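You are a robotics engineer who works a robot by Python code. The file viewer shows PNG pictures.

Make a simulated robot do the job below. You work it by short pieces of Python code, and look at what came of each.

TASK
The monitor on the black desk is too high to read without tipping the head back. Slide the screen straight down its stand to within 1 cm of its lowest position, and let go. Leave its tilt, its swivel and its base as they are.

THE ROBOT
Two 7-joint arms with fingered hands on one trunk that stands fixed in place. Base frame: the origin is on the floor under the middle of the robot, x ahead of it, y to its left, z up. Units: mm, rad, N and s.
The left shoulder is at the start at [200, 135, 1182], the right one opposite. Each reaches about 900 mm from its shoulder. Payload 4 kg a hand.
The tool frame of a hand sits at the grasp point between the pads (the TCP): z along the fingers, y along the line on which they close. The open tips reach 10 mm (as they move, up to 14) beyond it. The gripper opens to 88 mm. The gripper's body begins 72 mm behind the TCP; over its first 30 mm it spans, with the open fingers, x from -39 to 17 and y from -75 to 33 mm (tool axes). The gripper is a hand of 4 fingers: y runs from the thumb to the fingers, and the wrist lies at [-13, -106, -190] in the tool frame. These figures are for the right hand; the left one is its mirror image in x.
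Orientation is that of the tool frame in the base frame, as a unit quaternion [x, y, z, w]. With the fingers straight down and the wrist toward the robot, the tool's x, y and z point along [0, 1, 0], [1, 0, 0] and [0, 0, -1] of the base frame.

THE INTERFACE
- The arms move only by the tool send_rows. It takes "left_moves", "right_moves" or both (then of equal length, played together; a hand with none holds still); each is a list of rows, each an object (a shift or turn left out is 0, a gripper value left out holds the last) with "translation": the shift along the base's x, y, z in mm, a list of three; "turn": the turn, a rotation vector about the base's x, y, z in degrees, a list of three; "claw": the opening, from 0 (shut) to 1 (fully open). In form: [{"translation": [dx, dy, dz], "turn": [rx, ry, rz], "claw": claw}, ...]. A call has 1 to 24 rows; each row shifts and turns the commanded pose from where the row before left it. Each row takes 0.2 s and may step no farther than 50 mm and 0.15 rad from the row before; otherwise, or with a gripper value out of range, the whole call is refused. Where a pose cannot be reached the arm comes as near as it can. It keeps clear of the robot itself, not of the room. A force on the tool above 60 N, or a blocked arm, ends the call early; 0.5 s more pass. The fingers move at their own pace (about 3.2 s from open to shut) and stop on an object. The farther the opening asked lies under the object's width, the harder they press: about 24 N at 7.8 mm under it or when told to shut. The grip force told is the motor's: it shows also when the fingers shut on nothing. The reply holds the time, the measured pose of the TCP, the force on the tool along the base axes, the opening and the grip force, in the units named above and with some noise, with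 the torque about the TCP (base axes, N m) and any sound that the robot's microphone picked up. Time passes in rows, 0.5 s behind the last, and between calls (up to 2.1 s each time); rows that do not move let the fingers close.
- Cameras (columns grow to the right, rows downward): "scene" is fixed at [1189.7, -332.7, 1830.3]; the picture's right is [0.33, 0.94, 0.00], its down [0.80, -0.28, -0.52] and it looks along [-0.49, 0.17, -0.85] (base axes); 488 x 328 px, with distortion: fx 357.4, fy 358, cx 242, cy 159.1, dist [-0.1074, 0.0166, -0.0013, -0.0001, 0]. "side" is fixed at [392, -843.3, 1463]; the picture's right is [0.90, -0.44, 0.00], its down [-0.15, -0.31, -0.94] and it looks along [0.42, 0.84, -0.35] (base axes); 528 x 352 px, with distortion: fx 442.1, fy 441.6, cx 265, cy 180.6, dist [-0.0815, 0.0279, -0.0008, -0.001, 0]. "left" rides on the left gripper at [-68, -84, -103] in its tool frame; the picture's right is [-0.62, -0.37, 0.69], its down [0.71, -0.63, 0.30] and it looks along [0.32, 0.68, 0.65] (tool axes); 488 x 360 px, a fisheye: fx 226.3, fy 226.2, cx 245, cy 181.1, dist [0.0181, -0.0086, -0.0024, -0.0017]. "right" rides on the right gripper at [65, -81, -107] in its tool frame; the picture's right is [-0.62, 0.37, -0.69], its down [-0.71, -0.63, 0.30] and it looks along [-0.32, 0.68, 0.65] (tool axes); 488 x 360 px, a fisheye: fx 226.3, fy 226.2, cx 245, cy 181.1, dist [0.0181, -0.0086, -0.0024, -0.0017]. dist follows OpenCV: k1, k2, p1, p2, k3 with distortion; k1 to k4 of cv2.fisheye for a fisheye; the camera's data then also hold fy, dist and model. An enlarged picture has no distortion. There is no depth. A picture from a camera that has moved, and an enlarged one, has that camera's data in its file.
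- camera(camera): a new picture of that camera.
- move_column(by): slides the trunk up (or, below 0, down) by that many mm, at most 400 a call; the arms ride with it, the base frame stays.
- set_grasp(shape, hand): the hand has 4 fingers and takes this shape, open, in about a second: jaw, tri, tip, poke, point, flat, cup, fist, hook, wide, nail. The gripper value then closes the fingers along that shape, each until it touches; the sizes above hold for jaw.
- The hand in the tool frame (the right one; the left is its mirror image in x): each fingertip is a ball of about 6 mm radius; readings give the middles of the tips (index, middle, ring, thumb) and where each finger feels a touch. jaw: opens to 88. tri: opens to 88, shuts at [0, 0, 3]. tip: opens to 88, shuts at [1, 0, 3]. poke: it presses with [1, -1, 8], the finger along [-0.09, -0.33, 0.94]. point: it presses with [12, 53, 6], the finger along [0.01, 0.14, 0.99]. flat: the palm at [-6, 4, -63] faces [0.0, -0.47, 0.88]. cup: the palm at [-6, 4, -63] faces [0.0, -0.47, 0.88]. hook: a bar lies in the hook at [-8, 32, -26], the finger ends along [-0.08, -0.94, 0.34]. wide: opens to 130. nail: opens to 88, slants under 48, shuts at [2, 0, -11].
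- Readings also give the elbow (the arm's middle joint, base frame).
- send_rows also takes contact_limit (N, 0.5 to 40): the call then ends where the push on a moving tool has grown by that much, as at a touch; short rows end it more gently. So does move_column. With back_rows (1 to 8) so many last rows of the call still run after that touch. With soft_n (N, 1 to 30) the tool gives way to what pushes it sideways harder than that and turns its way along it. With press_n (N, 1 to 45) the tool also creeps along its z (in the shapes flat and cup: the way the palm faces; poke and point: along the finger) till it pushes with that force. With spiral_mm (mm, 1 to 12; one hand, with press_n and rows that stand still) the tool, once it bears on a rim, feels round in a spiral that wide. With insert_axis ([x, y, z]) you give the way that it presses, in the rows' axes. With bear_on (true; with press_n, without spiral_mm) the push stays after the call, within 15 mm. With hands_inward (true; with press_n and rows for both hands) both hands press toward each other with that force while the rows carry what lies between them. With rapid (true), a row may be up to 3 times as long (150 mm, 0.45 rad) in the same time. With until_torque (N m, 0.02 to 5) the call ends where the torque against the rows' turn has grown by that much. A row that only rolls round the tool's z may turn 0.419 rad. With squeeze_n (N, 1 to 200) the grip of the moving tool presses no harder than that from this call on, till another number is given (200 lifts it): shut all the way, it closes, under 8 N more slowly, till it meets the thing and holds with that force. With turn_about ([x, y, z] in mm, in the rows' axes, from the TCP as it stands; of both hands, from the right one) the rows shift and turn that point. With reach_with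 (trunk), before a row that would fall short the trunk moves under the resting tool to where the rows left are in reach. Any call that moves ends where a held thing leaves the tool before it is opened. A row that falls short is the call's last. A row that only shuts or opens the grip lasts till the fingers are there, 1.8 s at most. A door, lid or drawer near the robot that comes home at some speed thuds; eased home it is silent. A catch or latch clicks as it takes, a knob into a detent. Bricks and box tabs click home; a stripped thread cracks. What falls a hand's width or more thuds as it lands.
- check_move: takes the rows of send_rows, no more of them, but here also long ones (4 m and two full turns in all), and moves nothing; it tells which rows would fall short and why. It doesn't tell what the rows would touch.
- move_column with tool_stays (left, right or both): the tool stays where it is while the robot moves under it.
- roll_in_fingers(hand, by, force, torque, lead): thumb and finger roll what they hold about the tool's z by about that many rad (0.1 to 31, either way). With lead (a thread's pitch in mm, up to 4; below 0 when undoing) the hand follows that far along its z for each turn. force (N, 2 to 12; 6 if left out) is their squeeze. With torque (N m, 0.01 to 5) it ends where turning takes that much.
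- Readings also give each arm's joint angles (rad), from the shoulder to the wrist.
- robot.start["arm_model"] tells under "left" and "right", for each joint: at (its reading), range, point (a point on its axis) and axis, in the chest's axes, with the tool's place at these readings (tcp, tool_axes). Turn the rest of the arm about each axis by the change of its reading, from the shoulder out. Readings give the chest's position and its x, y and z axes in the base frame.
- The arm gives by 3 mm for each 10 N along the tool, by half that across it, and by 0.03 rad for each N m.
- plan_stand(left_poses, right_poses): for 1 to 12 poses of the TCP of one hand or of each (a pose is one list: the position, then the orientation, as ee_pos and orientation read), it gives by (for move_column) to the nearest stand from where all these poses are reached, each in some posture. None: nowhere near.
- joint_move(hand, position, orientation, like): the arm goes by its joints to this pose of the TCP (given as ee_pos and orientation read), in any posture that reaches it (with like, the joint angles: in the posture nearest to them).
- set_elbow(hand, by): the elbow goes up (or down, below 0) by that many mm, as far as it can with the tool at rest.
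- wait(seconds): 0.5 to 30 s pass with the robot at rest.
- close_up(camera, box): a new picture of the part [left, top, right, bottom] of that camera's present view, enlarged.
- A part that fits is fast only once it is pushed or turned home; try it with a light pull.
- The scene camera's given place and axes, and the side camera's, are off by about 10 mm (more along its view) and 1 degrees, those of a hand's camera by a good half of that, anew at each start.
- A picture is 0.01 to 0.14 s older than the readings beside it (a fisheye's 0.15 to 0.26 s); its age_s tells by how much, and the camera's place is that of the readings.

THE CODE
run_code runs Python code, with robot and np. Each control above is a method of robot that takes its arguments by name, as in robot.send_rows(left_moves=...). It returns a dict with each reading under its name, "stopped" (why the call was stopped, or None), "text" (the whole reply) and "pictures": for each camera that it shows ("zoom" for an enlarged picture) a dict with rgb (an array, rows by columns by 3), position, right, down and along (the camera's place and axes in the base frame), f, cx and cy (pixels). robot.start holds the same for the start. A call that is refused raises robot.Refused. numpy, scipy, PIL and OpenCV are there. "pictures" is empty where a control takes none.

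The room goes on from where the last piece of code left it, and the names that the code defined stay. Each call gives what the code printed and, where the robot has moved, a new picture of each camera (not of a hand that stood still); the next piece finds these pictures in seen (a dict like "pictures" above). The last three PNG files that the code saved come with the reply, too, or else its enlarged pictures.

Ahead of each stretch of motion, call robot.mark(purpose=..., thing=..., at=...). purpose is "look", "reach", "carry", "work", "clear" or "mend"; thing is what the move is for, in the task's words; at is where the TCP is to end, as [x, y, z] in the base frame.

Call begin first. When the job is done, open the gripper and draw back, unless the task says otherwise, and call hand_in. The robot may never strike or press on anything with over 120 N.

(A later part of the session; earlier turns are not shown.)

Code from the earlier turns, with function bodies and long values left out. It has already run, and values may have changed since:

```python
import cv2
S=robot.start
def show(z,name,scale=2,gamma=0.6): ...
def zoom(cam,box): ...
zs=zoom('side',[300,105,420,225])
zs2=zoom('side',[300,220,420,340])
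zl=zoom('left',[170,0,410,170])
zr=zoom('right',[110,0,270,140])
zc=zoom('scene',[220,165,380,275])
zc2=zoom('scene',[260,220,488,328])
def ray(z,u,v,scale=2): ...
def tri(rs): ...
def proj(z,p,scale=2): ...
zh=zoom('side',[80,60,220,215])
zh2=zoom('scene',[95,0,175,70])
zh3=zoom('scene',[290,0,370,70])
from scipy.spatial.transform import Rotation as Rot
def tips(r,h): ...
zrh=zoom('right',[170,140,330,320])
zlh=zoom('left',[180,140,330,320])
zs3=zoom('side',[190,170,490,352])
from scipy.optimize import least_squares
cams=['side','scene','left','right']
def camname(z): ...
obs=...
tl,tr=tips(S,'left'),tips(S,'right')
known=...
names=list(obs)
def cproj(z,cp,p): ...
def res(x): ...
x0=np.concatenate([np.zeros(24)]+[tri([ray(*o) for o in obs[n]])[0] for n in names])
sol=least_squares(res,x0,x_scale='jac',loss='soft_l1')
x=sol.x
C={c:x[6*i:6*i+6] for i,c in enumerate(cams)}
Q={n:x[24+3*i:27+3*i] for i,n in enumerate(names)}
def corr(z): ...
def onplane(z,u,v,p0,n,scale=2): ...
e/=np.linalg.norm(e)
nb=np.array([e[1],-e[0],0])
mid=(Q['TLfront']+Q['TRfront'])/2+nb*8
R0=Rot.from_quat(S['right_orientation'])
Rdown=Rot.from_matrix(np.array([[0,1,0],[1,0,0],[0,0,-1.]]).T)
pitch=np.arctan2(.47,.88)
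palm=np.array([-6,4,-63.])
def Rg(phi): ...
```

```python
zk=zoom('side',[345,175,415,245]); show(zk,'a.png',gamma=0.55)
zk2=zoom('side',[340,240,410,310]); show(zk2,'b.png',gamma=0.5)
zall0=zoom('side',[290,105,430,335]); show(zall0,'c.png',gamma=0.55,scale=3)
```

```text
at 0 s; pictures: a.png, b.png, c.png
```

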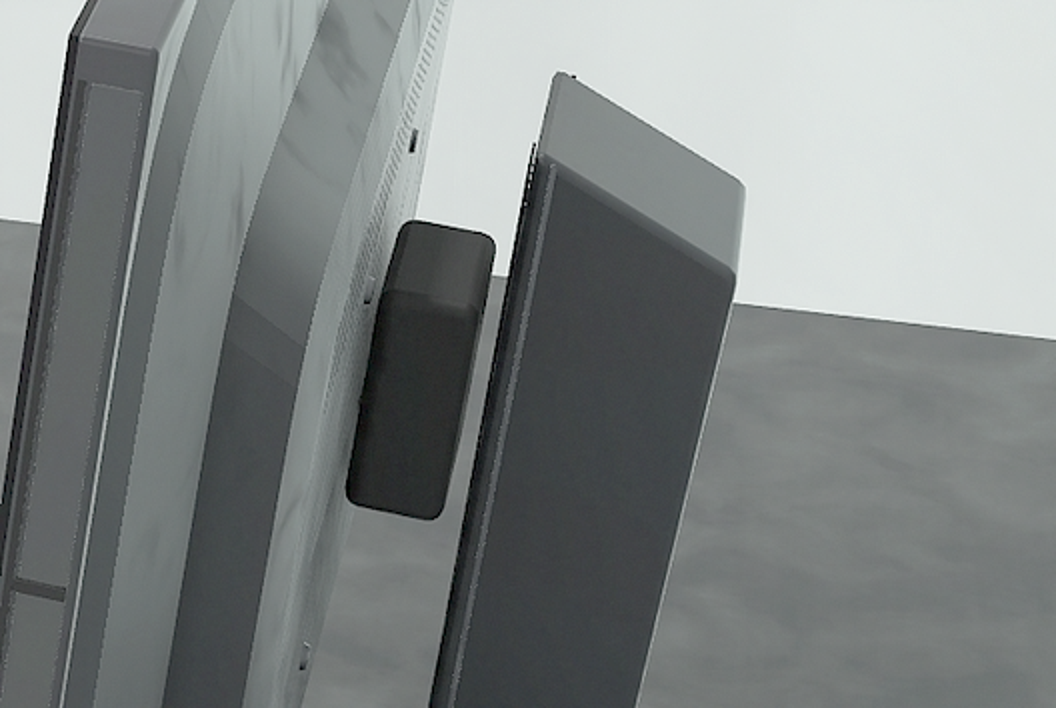

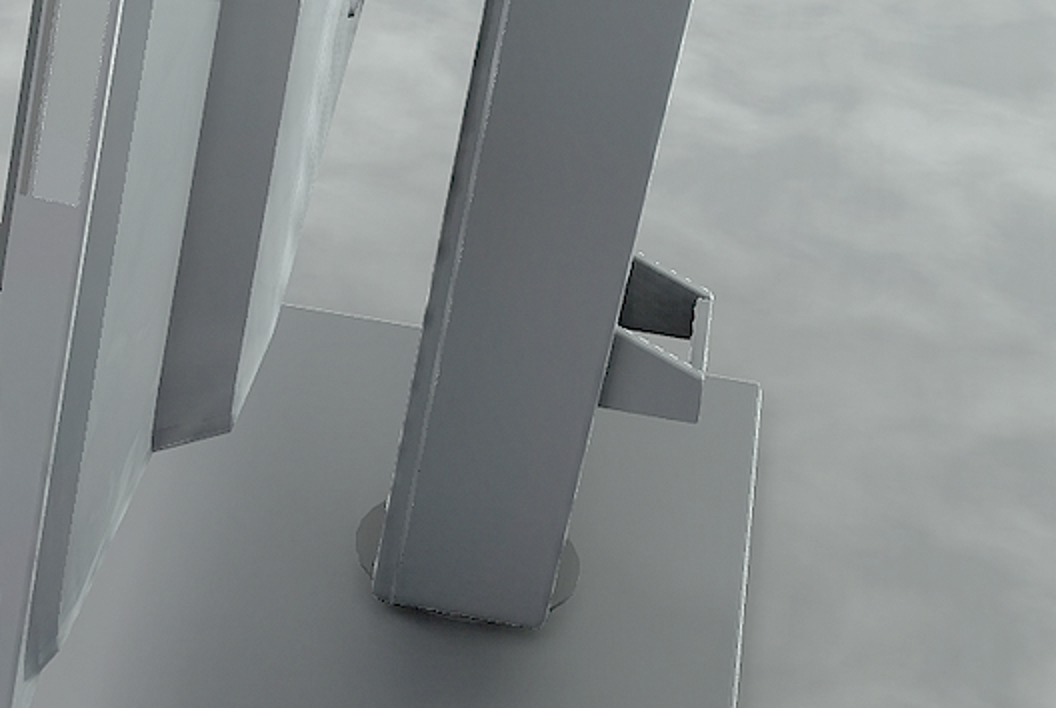

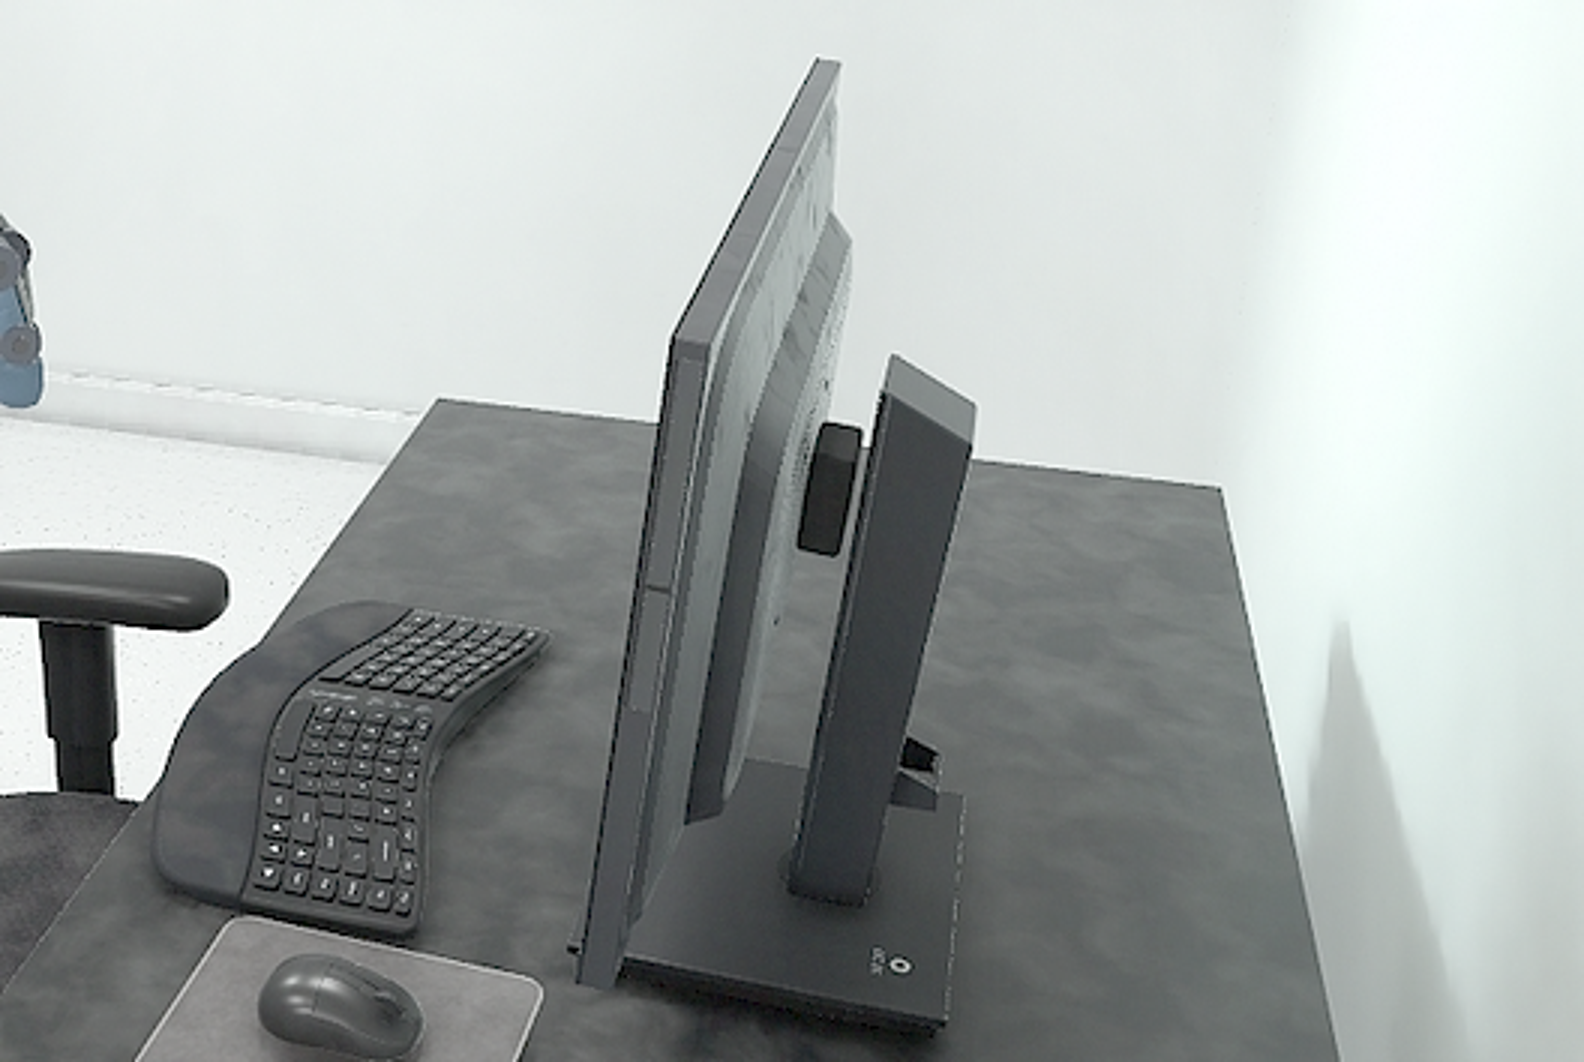

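```python
def lean(a,b,p0):
    A=onplane(corr(a[0]),a[1],a[2],p0,e);B=onplane(corr(b[0]),b[1],b[2],p0,e)
    return round(np.degrees(np.arctan2((A-B)@nb,A[2]-B[2])),2),((A-mid)@nb).round(1),A[2].round(1),((B-mid)@nb).round(1),B[2].round(1)
pc=mid-e*31
print('front line',lean((zk,553,166),(zk2,393,600),pc))
print('back edge',lean((zk,737,280),(zk2,546,620),pc))
print('front silhouette',lean((zk,533,145),(zk2,388,500),mid+e*10))
print('knuckle',lean((zk,379,300),(zk,346,490),pc), lean((zk,477,315),(zk,440,512),pc))
print('screen',lean((zs,378,433),(zs2,255,580),Q['TRfront']))
print('cable clip rear',lean((zk2,704,378),(zk2,697,422),pc))
```

```text
front line (np.float64(4.38), np.float64(70.6), np.float64(1061.2), np.float64(46.5), np.float64(746.5))
back edge (np.float64(5.67), np.float64(114.8), np.float64(1038.0), np.float64(86.1), np.float64(749.3))
front silhouette (np.float64(4.51), np.float64(63.8), np.float64(1049.9), np.float64(40.1), np.float64(749.5))
knuckle (np.float64(4.27), np.float64(33.4), np.float64(1021.4), np.float64(29.5), np.float64(969.8)) (np.float64(4.5), np.float64(56.6), np.float64(1020.8), np.float64(52.4), np.float64(967.4))
screen (np.float64(4.63), np.float64(-8.3), np.float64(1170.2), np.float64(-34.8), np.float64(842.5))
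cable clip rear (np.float64(1.72), np.float64(118.3), np.float64(830.8), np.float64(117.9), np.float64(817.5))
at 0 s; pictures: none, as the robot has not moved
```

```python
R=Rg(-12);pcon=mid-e*60
tgt=pcon+[0,0,25]-R.apply(palm)
robot.mark(purpose='reach',thing="top edge of the monitor's screen",at=[float(v) for v in tgt])
r=robot.set_grasp(shape='flat',hand='right');print(r['text'])
zf=zoom('side',[60,60,240,215]);show(zf,'a.png',gamma=0.8)
Rc=Rot.from_quat(r['right_orientation'])
print(proj(corr(zf),np.array(r['right_ee_pos'])+Rc.apply(palm)))
for t in r['right_fingertips']: print(Rg(0).apply(np.array(t)-palm).round(1))
```

```text
clock: 0.9
left_ee_pos: [610.6, 84.0, 1256.2]
left_orientation: [0.707, 0.707, 0.0, -0.001]
left_contact_force: [0.6, -0.4, 0.6]
left_wrist_torque: [0.01, 0.04, -0.03]
left_opening: 87.8
left_gripper_force: 0.0
left_shape: jaw
left_fingertips: [[-5.0, 48.8, 2.0], [8.7, 50.1, 2.6], [23.8, 50.6, -0.6], [-0.9, -49.9, 1.1]]
left_joint angles: [-0.019, -0.103, 0.099, 2.093, -0.127, 0.513, 0.213]
left_elbow: [201.1, 130.1, 1545.9]
right_ee_pos: [492.3, -326.2, 1256.3]
right_orientation: [0.707, 0.707, -0.002, -0.002]
right_contact_force: [0.0, -0.1, -0.5]
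right_wrist_torque: [-0.02, 0.02, 0.0]
right_opening: 0.0
right_gripper_force: 0.0
right_shape: flat
right_fingertips: [[8.9, 77.6, -17.1], [-9.3, 84.5, -13.3], [-26.9, 80.2, -17.3], [41.4, 42.1, -36.2]]
right_joint angles: [0.777, -0.188, -0.047, 2.176, 0.649, 0.798, -1.204]
right_elbow: [174.4, -113.2, 1542.7]
trunk travel left (down, up): [-637.0, 133.0]
chest position: [200.8, -0.4, 1179.6]
chest axes: [[1.0, 0.0, -0.0011], [0.0, 1.0, 0.0001], [0.0011, -0.0001, 1.0]]
(np.float64(513.780352510238), np.float64(368.39483265325435))
[86.5 14.9 -5.8]
[94.4 -3.3 -5.9]
[ 88.7 -20.9  -4.4]
[46.2 47.4 -5.7]
at 1 s; pictures: scene, right, side, a.png
```

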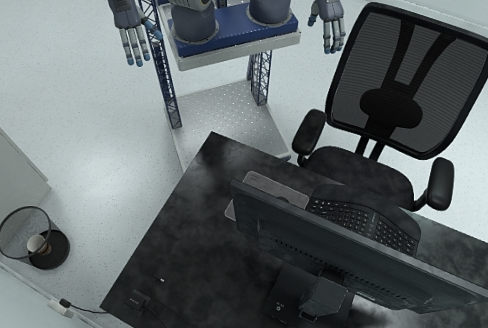

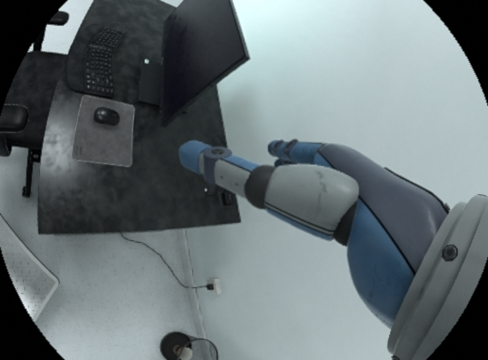

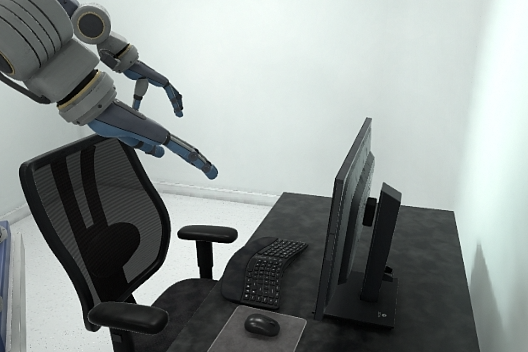

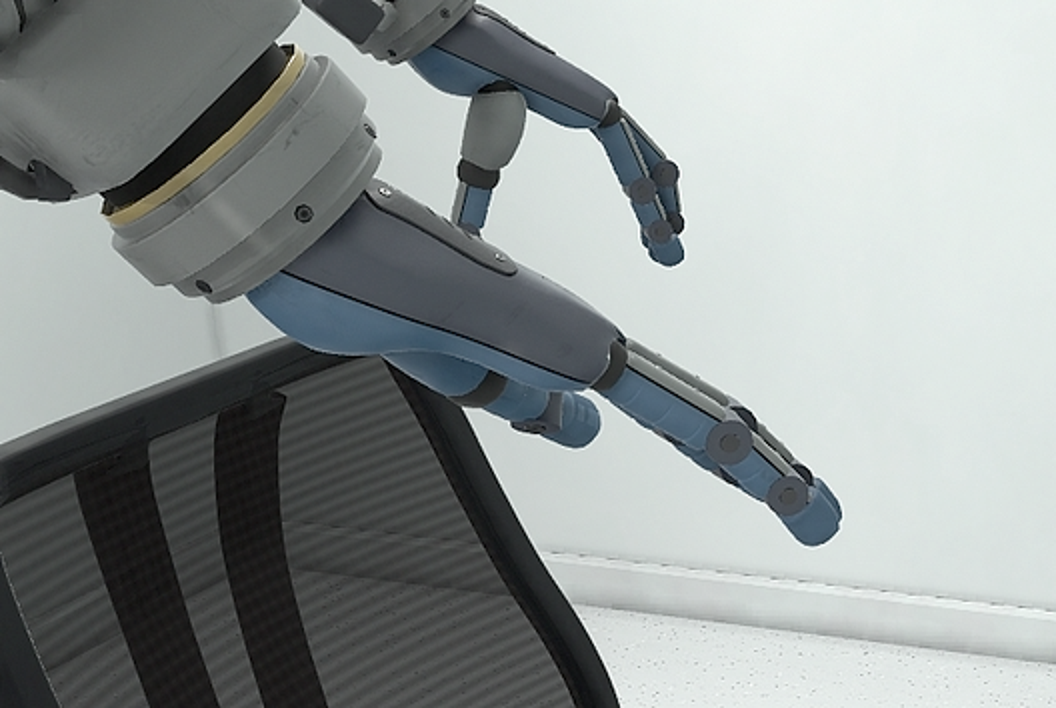

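```python
Rw=Rot.from_euler('y',-pitch-np.radians(4))*Rdown
cpt=palm+27*np.array([0,.882,.471])
pcon=mid-e*22
tgt=pcon+[0,0,24]-Rw.apply(cpt)
print(tgt,np.linalg.norm(tgt+Rw.apply([-13,-106,-190])-[200,-135,1180]))
p0=np.array(r['right_ee_pos']);Rc=Rot.from_quat(r['right_orientation'])
rv=np.degrees((Rw*Rc.inv()).as_rotvec())
N=21
t=np.linspace(0,1,N+1);s=3*t**2-2*t**3
path=p0+np.outer(s,tgt-p0);path[:,2]=p0[2]+(tgt[2]-p0[2])*s**1.6
rows=[{'translation':list(path[i+1]-path[i]),'turn':list(rv*(s[i+1]-s[i]))} for i in range(N)]
print(max(np.linalg.norm(q['translation']) for q in rows))
dn=-np.array([0,0,1.])*np.cos(np.radians(4.4))-nb*np.sin(np.radians(4.4))
print(robot.check_move(right_moves=rows+[{'translation':[0,0,-24]},{'translation':list(dn*50)},{'translation':list(dn*55)}])['text'])
```

```text
[1044.01883232  -43.94251697 1136.94933286] 660.7670387853348
45.137258729525364
every row is in reach
right fingertips at the last pose, as now bent (base frame): [[1094.0, -30.0, 1065.0], [1102.0, -48.0, 1064.0], [1096.0, -66.0, 1066.0], [1053.0, 2.0, 1062.0]]
at 1 s; pictures: scene, side
```

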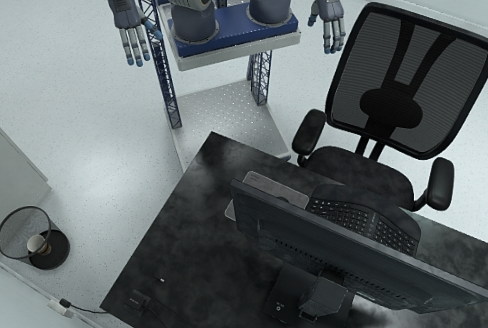

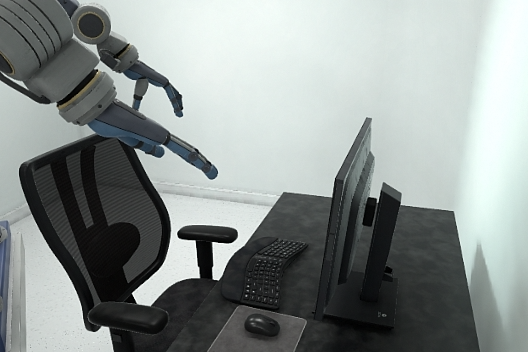

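```python
robot.mark(purpose='reach',thing="top edge of the monitor's screen",at=[float(v) for v in tgt])
r=robot.send_rows(right_moves=rows)
def brief(r):
    print('stopped:',r['stopped'])
    for k in('clock','right_ee_pos','right_orientation','right_contact_force','right_wrist_torque','right_fingertips','right_joint angles','right_elbow','chest position'): print(k,r.get(k))
    print([l for l in r['text'].split('\n') if not l.startswith(('left_','right_ee','right_or','right_con','right_wr','right_op','right_gr','right_sh','right_fingertips','right_j','right_el','chest','trunk','clock'))])
brief(r)
za=zoom('side',[280,100,420,225]);show(za,'a.png',gamma=0.7)
zb=zoom('scene',[290,190,420,300]);show(zb,'b.png',gamma=0.7)
zd=zoom('right',[130,60,370,280]);show(zd,'c.png',gamma=0.7)
for t_ in tips(r,'right'): print(t_.round(1),np.round(proj(corr(za),t_)),np.round(proj(corr(zb),t_)))
```

```text
stopped: None
clock 6.3
right_ee_pos [1042.8, -44.3, 1136.8]
right_orientation [0.68, 0.679, 0.196, 0.197]
right_contact_force [0.5, -0.3, -0.2]
right_wrist_torque [-0.04, -0.04, 0.02]
right_fingertips [[8.9, 77.6, -17.1], [-9.4, 89.2, -16.7], [-28.2, 81.5, -20.2], [33.8, 46.3, -39.2]]
right_joint angles [-0.295, 1.154, -0.506, 0.775, 1.077, 0.105, -0.621]
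right_elbow [534.9, -54.7, 1298.0]
chest position [202.1, -0.4, 1180.5]
["right joints allow a turn about the tool's z of: [0.0, -0.698]"]
[1099.3  -35.4 1192.7] [654. 172.] [575. 375.]
[1109.3  -53.8 1198.5] [702. 165.] [545. 420.]
[1100.9  -72.5 1197.4] [717. 180.] [476. 415.]
[1061.1  -10.5 1194.6] [546. 165.] [584. 236.]
at 6 s; pictures: scene, right, side, a.png, b.png, c.png
```

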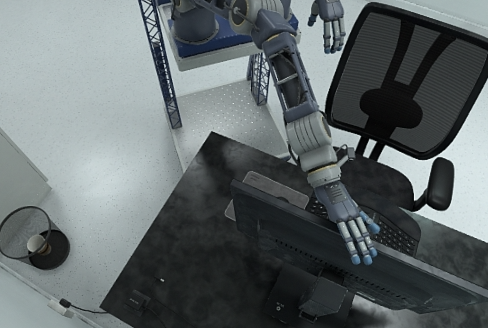

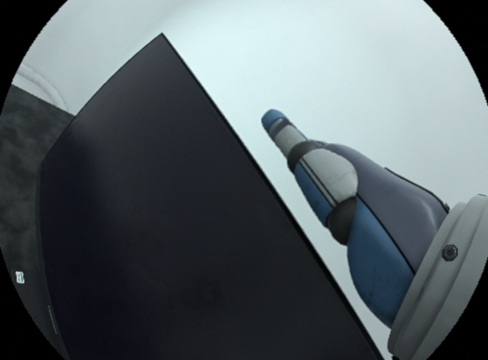

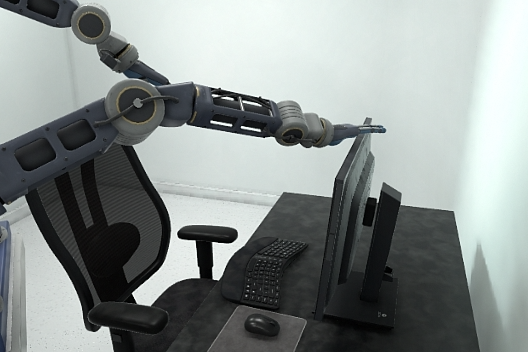

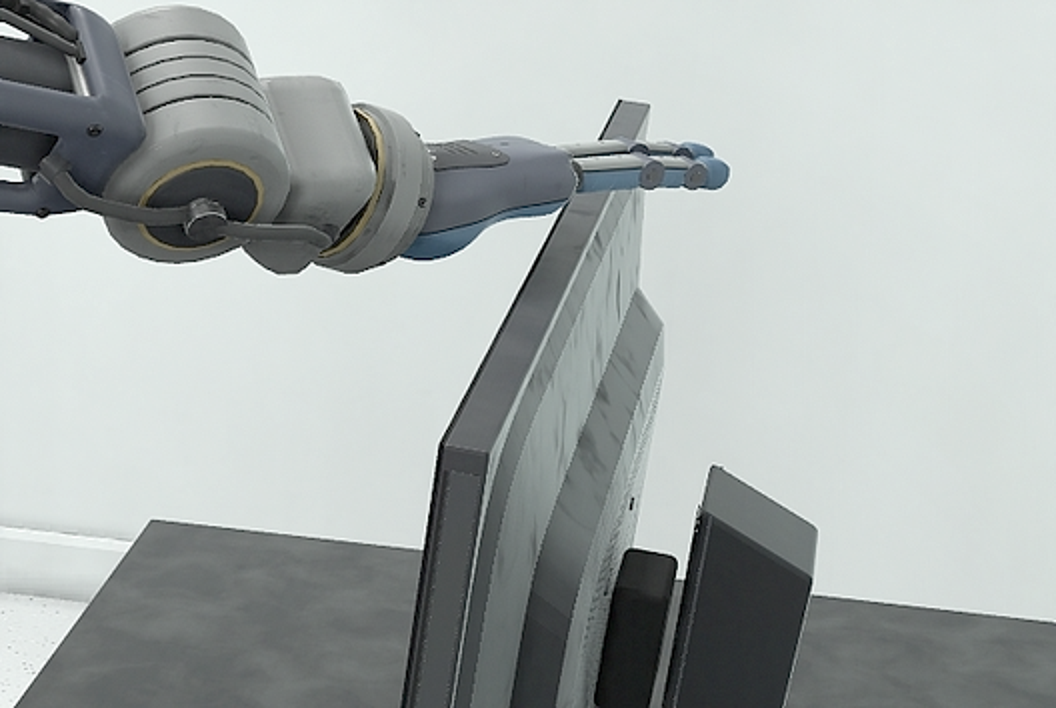

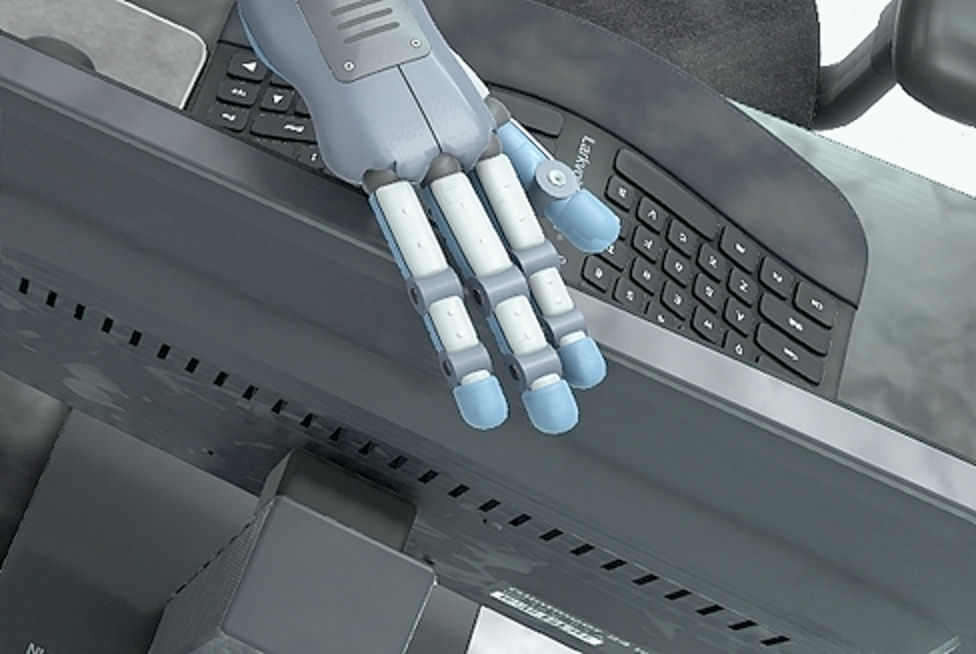

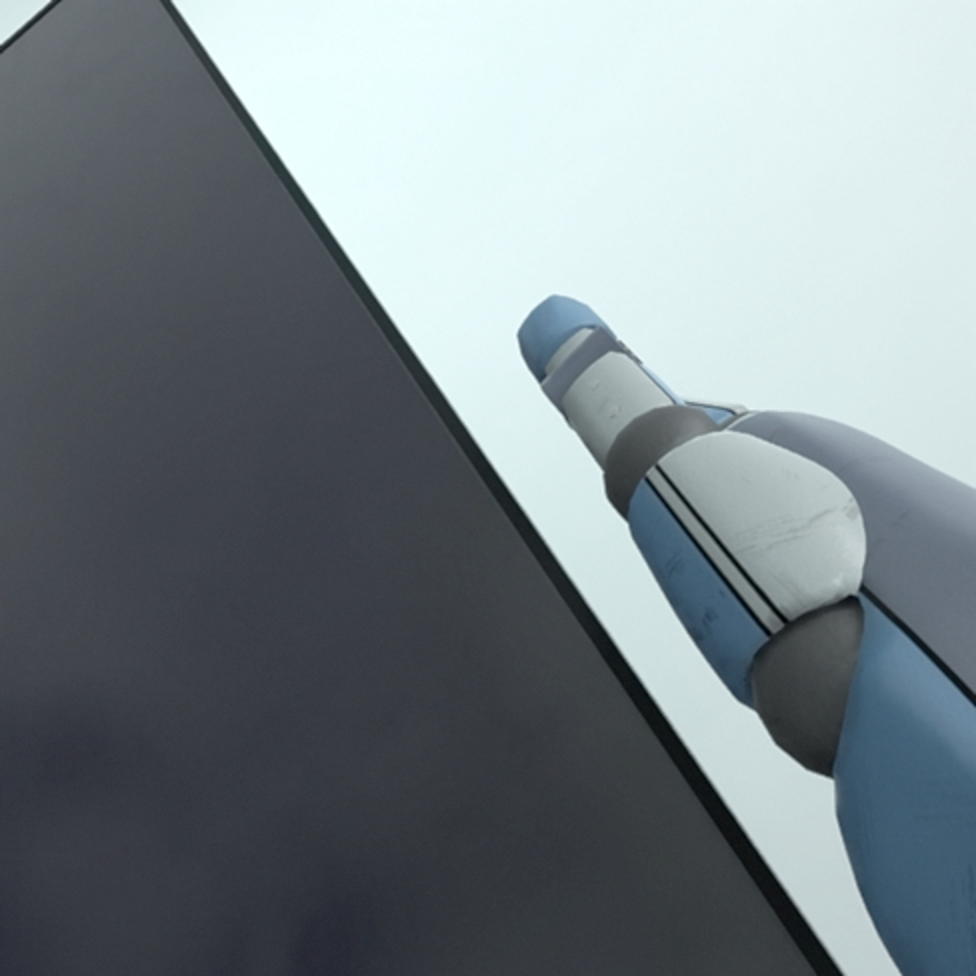

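```python
p=np.array(r['right_ee_pos'])
robot.mark(purpose='reach',thing="top edge of the monitor's screen",at=[float(v) for v in p+dn*22])
r=robot.send_rows(right_moves=[{'translation':list(dn*4)} for _ in range(9)],contact_limit=4)
brief(r)
za=zoom('side',[320,110,400,180]);show(za,'a.png',gamma=0.7)
zb=zoom('scene',[290,190,420,300]);show(zb,'b.png',gamma=0.7)
```

```text
stopped: stopped in row 9 (right hand): the force on the tool changed by as much as was asked; the commanded pose now lies on the row's line, as far along as the tool got
clock 8.5
right_ee_pos [1041.3, -44.3, 1112.0]
right_orientation [0.679, 0.68, 0.196, 0.199]
right_contact_force [-0.2, 0.3, 1.3]
right_wrist_torque [0.02, 0.01, -0.01]
right_fingertips [[9.8, 79.6, -20.1], [-9.4, 89.2, -16.7], [-28.2, 81.5, -20.2], [33.8, 46.3, -39.2]]
right_joint angles [-0.241, 1.157, -0.333, 0.803, 1.044, 0.012, -0.728]
right_elbow [535.8, -63.1, 1295.2]
chest position [202.0, -0.4, 1180.5]
['right_touch: [[10.1, 54.6, -31.2], -, -, -]', "right joints allow a turn about the tool's z of: [0.0, -0.698]", "stopped in row 9 (right hand): the force on the tool changed by as much as was asked; the commanded pose now lies on the row's line, as far along as the tool got"]
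at 9 s; pictures: scene, right, side, a.png, b.png
```

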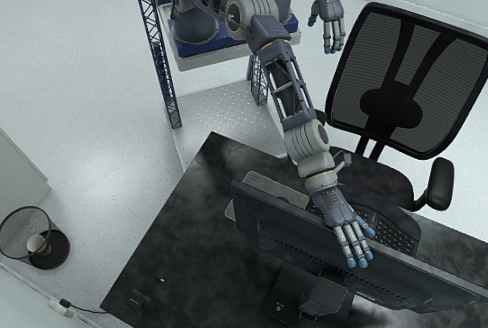

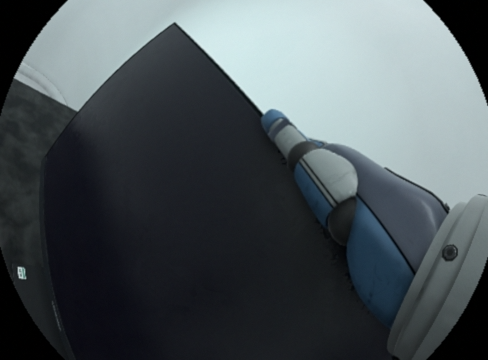

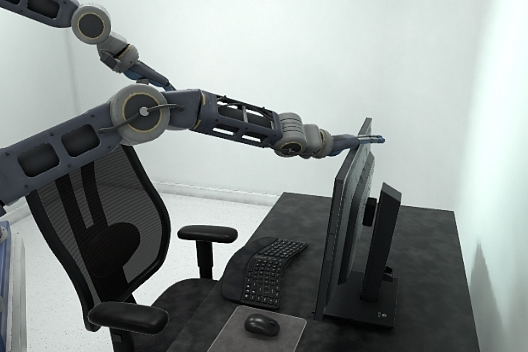

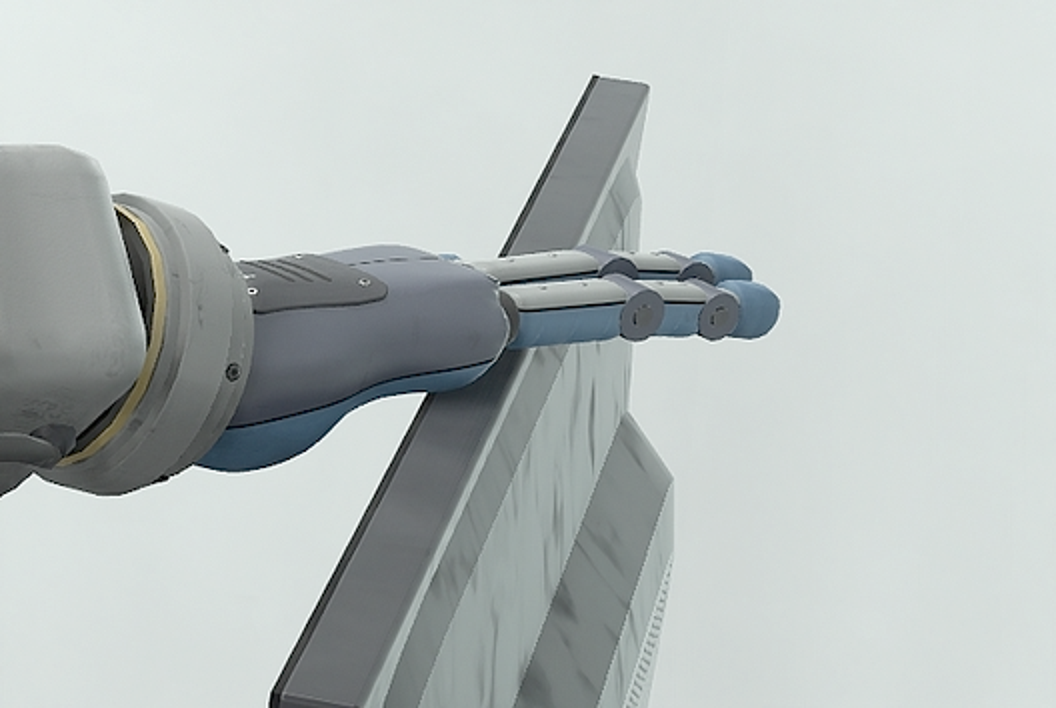

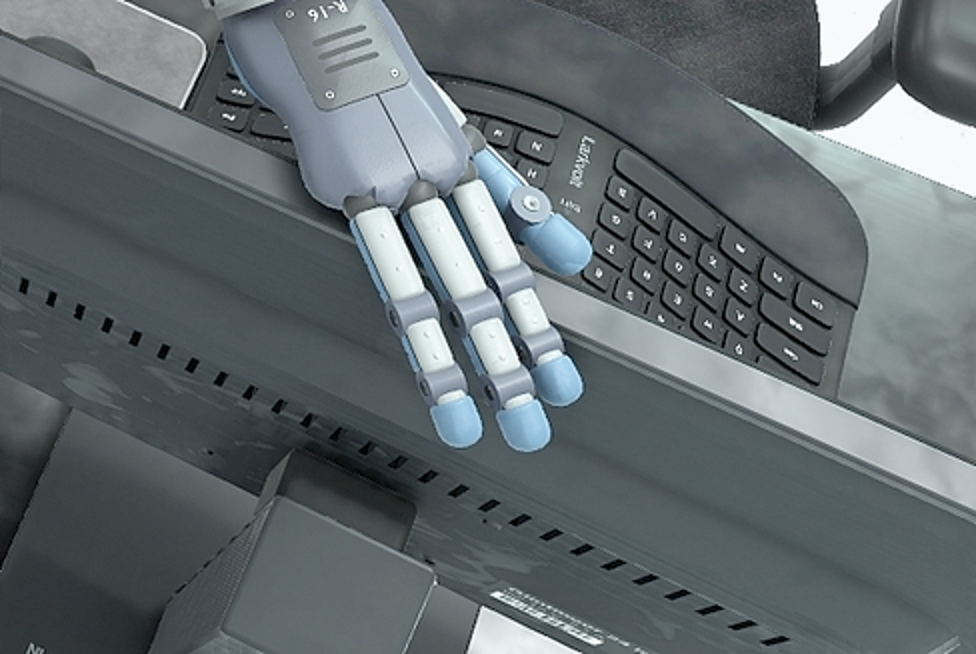

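```python
BOX={'top':[300,110,420,230],'bot':[290,232,410,352]}
ref={k:zoom('side',b) for k,b in BOX.items()}
refsc=zoom('scene',[215,165,488,328])
p=np.array(r['right_ee_pos']);ptouch=p.copy()
robot.mark(purpose='work',thing="monitor's screen, slid down its stand",at=[float(v) for v in p+dn*25])
r=robot.send_rows(right_moves=[{'translation':list(dn*d)} for d in [2,2.5,2.5,3,3,3,3,3,3]],contact_limit=40)
brief(r)
cur={k:zoom('side',b) for k,b in BOX.items()}
def gray(z): return cv2.cvtColor(z['rgb'],cv2.COLOR_RGB2GRAY).astype(np.float32)
def track(k,p3,guess,cur,h=9,sr=12):
    z0=corr(ref[k]);z1=corr(cur[k])
    u,v=np.round(proj(z0,p3,1)).astype(int);u1,v1=np.round(proj(z1,p3+guess,1)).astype(int)
    T=gray(z0)[v-h:v+h+1,u-h:u+h+1];I=gray(z1)[v1-h-sr:v1+h+sr+1,u1-h-sr:u1+h+sr+1]
    m=cv2.matchTemplate(I,T,cv2.TM_CCOEFF_NORMED);_,mx,_,(a,b)=cv2.minMaxLoc(m)
    def sub(l,c,r_): return 0.5*(l-r_)/(l-2*c+r_)
    da=sub(*m[b,a-1:a+2]) if 0<a<m.shape[1]-1 else 0;db=sub(*m[b-1:b+2,a]) if 0<b<m.shape[0]-1 else 0
    A=onplane(z0,u,v,p3,e,1);B=onplane(z1,u1-sr+a+da,v1-sr+b+db,p3,e,1)
    return 'back %.1f  up %.1f  (score %.2f)'%((B-A)@nb,B[2]-A[2],mx)
notch=onplane(corr(zs2),358,79,Q['TRfront'],e)
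g=np.array(r['right_ee_pos'])-ptouch
for n,k,p3 in[('TR','top',Q['TRfront']+nb*7),('TL','top',Q['TLfront']+nb*7),('notch','bot',notch),('BR','bot',Q['BRfront']+nb*7)]:
    try: print(n,track(k,p3,g,cur))
    except Exception as ex: print(n,ex)
print('DC',track('bot',Q['DC'],g*0,cur)); print('hand',g@nb,g@e,g[2])
show(cur['top'],'a.png');show(cur['bot'],'b.png')
```

```text
stopped: None
clock 10.8
right_ee_pos [1039.6, -43.4, 1095.0]
right_orientation [0.678, 0.681, 0.193, 0.197]
right_contact_force [4.1, 1.6, 9.2]
right_wrist_torque [-0.34, 0.52, 0.05]
right_fingertips [[9.6, 81.2, -21.1], [-9.4, 89.2, -16.7], [-28.2, 81.5, -20.2], [33.8, 46.3, -39.2]]
right_joint angles [-0.188, 1.154, -0.169, 0.84, 0.956, -0.068, -0.773]
right_elbow [540.6, -76.5, 1292.6]
chest position [201.9, -0.3, 1180.6]
["right joints allow a turn about the tool's z of: [0.0, -0.698]"]
TR back -1.5  up -15.8  (score 0.95)
TL back -1.4  up -15.5  (score 0.98)
notch OpenCV(4.12.0) /io/opencv/modules/imgproc/src/templmatch.cpp:587: error: (-215:Assertion failed) corr.rows <= img.rows + templ.rows - 1 && corr.cols <= img.cols + templ.cols - 1 in function 'crossCorr'

BR back -0.7  up -15.5  (score 0.89)
DC back 0.0  up 0.0  (score 1.00)
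hand -1.8313908896741868 -0.5882239447850987 -17.0
at 11 s; pictures: scene, right, side, a.png, b.png
```

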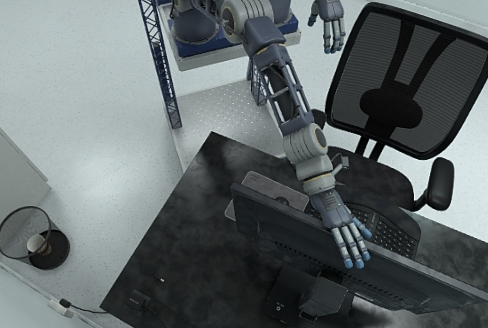

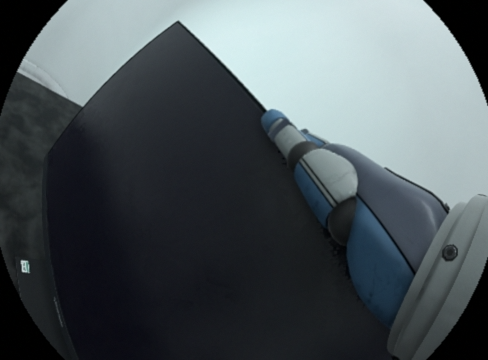

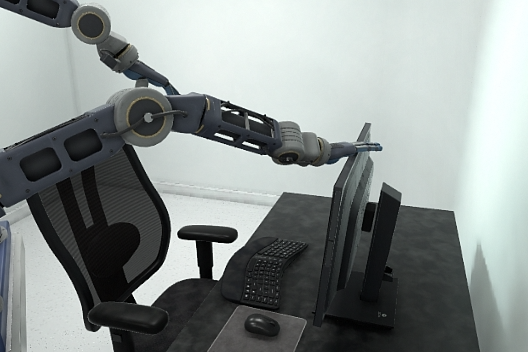

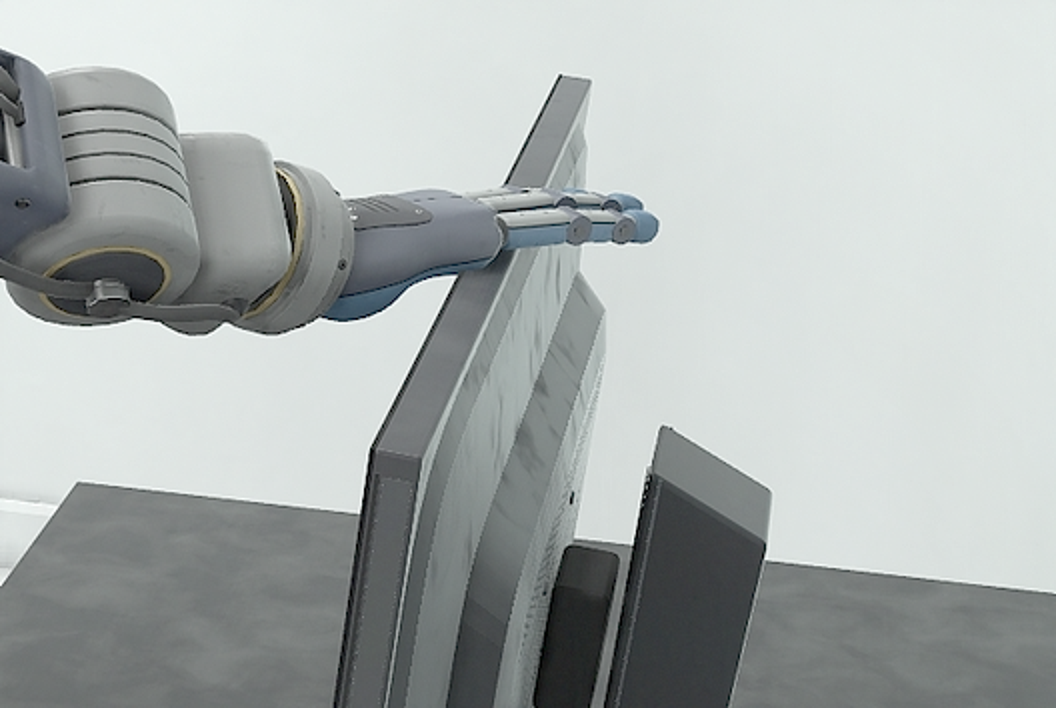

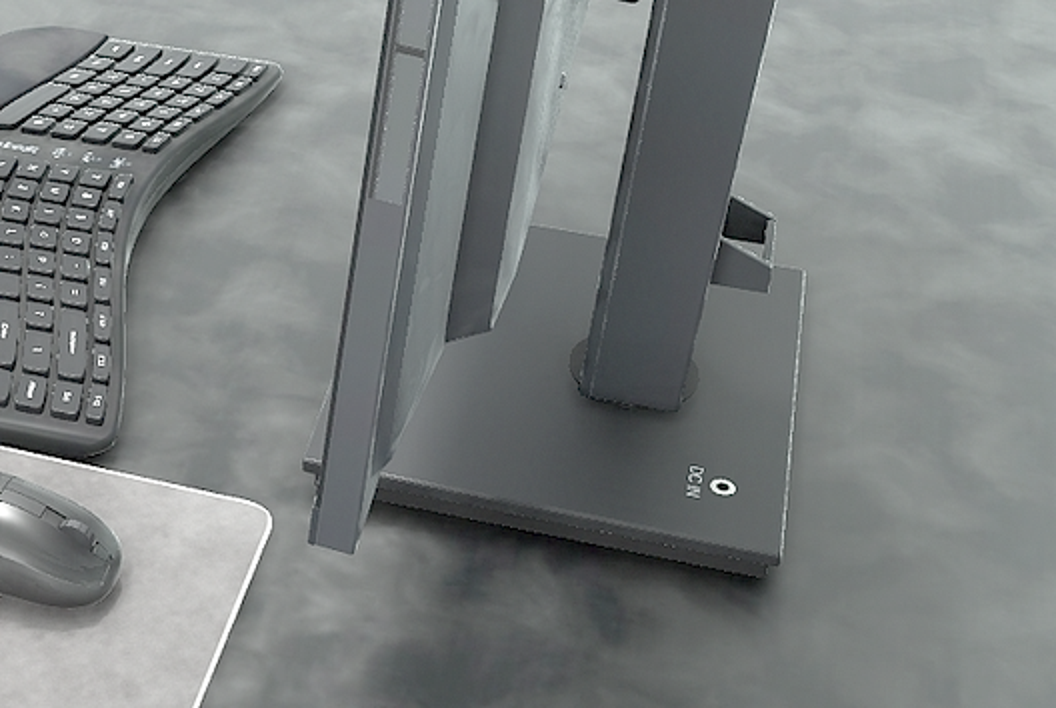

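```python
dn=-np.array([0,0,1.])*np.cos(np.radians(4.1))-nb*np.sin(np.radians(4.1))
p=np.array(r['right_ee_pos'])
robot.mark(purpose='work',thing="monitor's screen, slid down its stand",at=[float(v) for v in p+dn*85])
r=robot.send_rows(right_moves=[{'translation':list(dn*4)} for _ in range(23)],contact_limit=17)
brief(r)
def report(g):
    global cur
    cur={k:zoom('side',b) for k,b in BOX.items()}
    for n,k,p3 in[('TR','top',Q['TRfront']+nb*7),('TL','top',Q['TLfront']+nb*7),('BR','bot',Q['BRfront']+nb*7)]:
        try: print(n,track(k,p3,g,cur))
        except Exception as ex: print(n,'out of view')
    print('DC',track('bot',Q['DC'],g*0,cur)); print('hand',g@nb,g@e,g[2])
    show(cur['top'],'a.png');show(cur['bot'],'b.png')
report(np.array(r['right_ee_pos'])-ptouch)
```

```text
stopped: stopped in row 23 (right hand): the force on the tool changed by as much as was asked; the commanded pose now lies on the row's line, as far along as the tool got
clock 15.9
right_ee_pos [1036.6, -38.4, 1023.1]
right_orientation [0.68, 0.678, 0.193, 0.201]
right_contact_force [-0.4, 0.7, 4.4]
right_wrist_torque [-0.16, 0.06, -0.02]
right_fingertips [[9.6, 81.2, -21.1], [-9.4, 89.2, -16.7], [-28.2, 81.5, -20.2], [33.8, 46.3, -39.2]]
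right_joint angles [-0.108, 1.257, 0.063, 0.843, 0.716, -0.227, -0.723]
right_elbow [549.8, -92.2, 1258.1]
chest position [201.9, -0.4, 1180.3]
["right joints allow a turn about the tool's z of: [0.0, -0.873]", "stopped in row 23 (right hand): the force on the tool changed by as much as was asked; the commanded pose now lies on the row's line, as far along as the tool got"]
TR back -7.3  up -86.5  (score 0.82)
TL back -7.7  up -86.8  (score 0.97)
BR back -6.0  up -83.9  (score 0.71)
DC back 0.0  up 0.0  (score 1.00)
hand -7.505188570924262 0.756402349856383 -88.89999999999998
at 16 s; pictures: scene, right, side, a.png, b.png
```

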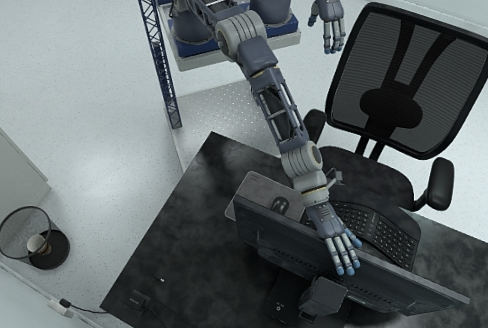

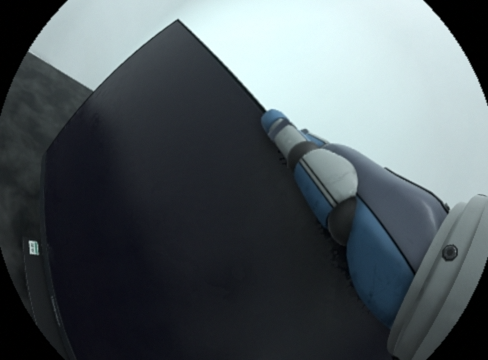

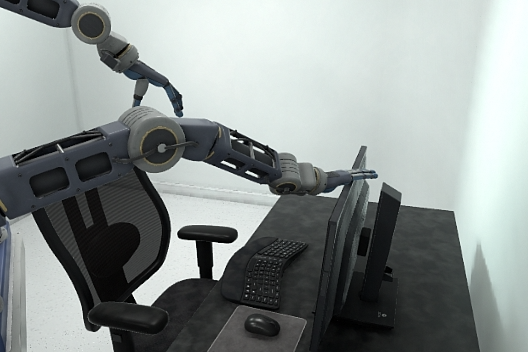

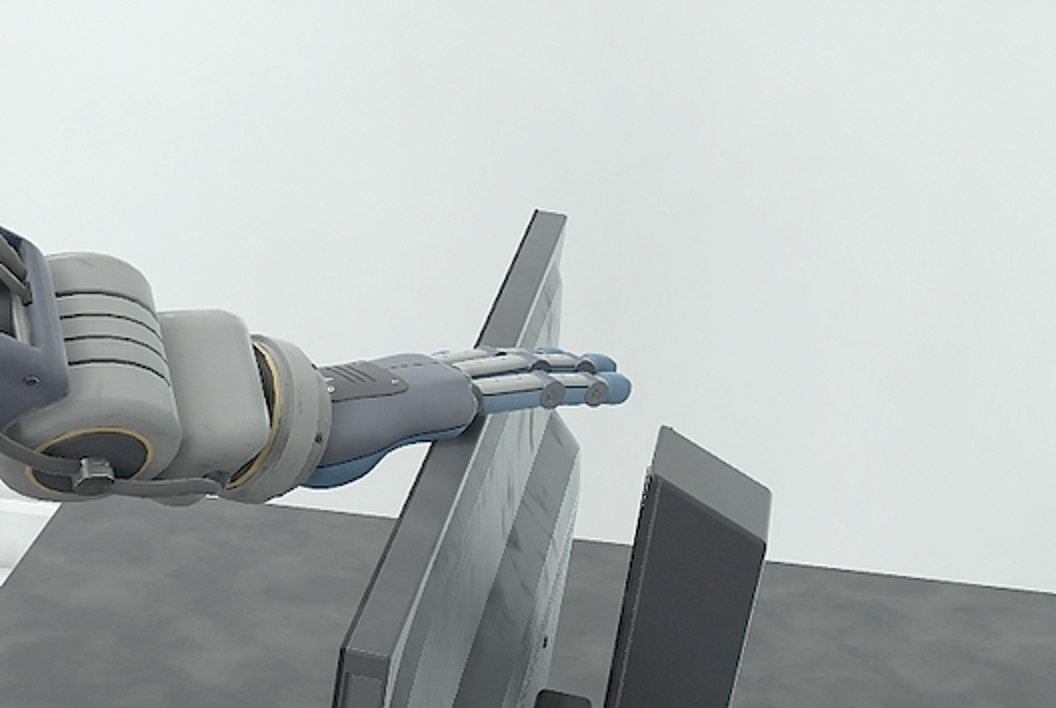

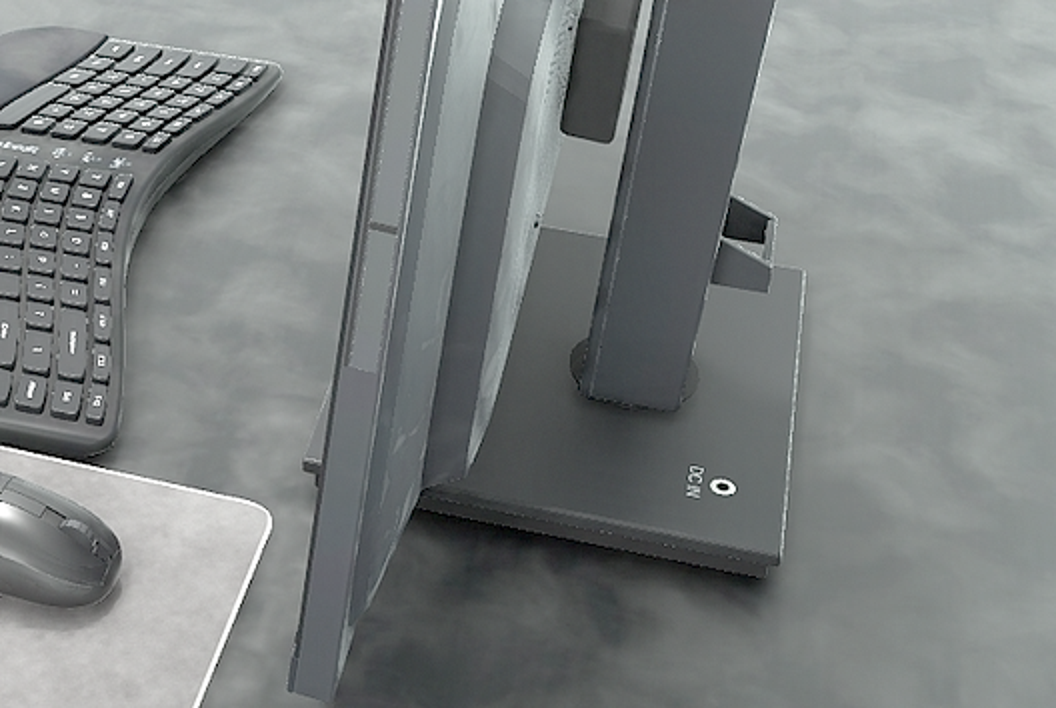

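```python
p=np.array(r['right_ee_pos'])
robot.mark(purpose='work',thing="monitor's screen, pressed home at its lowest position",at=[float(v) for v in p+dn*2])
r=robot.send_rows(right_moves=[{'translation':list(dn*1.75)} for _ in range(8)]+[{},{}],contact_limit=30)
brief(r)
report(np.array(r['right_ee_pos'])-ptouch)
```

```text
stopped: None
clock 18.3
right_ee_pos [1034.5, -39.3, 1022.3]
right_orientation [0.678, 0.68, 0.193, 0.201]
right_contact_force [1.0, 2.1, 20.0]
right_wrist_torque [-0.6, 0.55, -0.06]
right_fingertips [[9.8, 80.0, -20.1], [-9.4, 89.2, -16.7], [-28.2, 81.5, -20.2], [33.8, 46.3, -39.2]]
right_joint angles [-0.101, 1.26, 0.077, 0.843, 0.691, -0.232, -0.714]
right_elbow [553.8, -94.7, 1251.8]
chest position [201.0, 1.0, 1180.9]
['right_mean force: [-0.25, 2.25, 20.47]', 'right_touch: [[9.6, 39.9, -48.6], -, -, -]', "right joints allow a turn about the tool's z of: [0.698, -0.873]"]
TR back -7.3  up -86.5  (score 0.82)
TL back -7.8  up -86.7  (score 0.97)
BR back -5.8  up -83.8  (score 0.73)
DC back 0.0  up 0.0  (score 1.00)
hand -8.327597480204131 -1.3751800637360891 -89.70000000000005
at 18 s; pictures: scene, right, side, a.png, b.png
```

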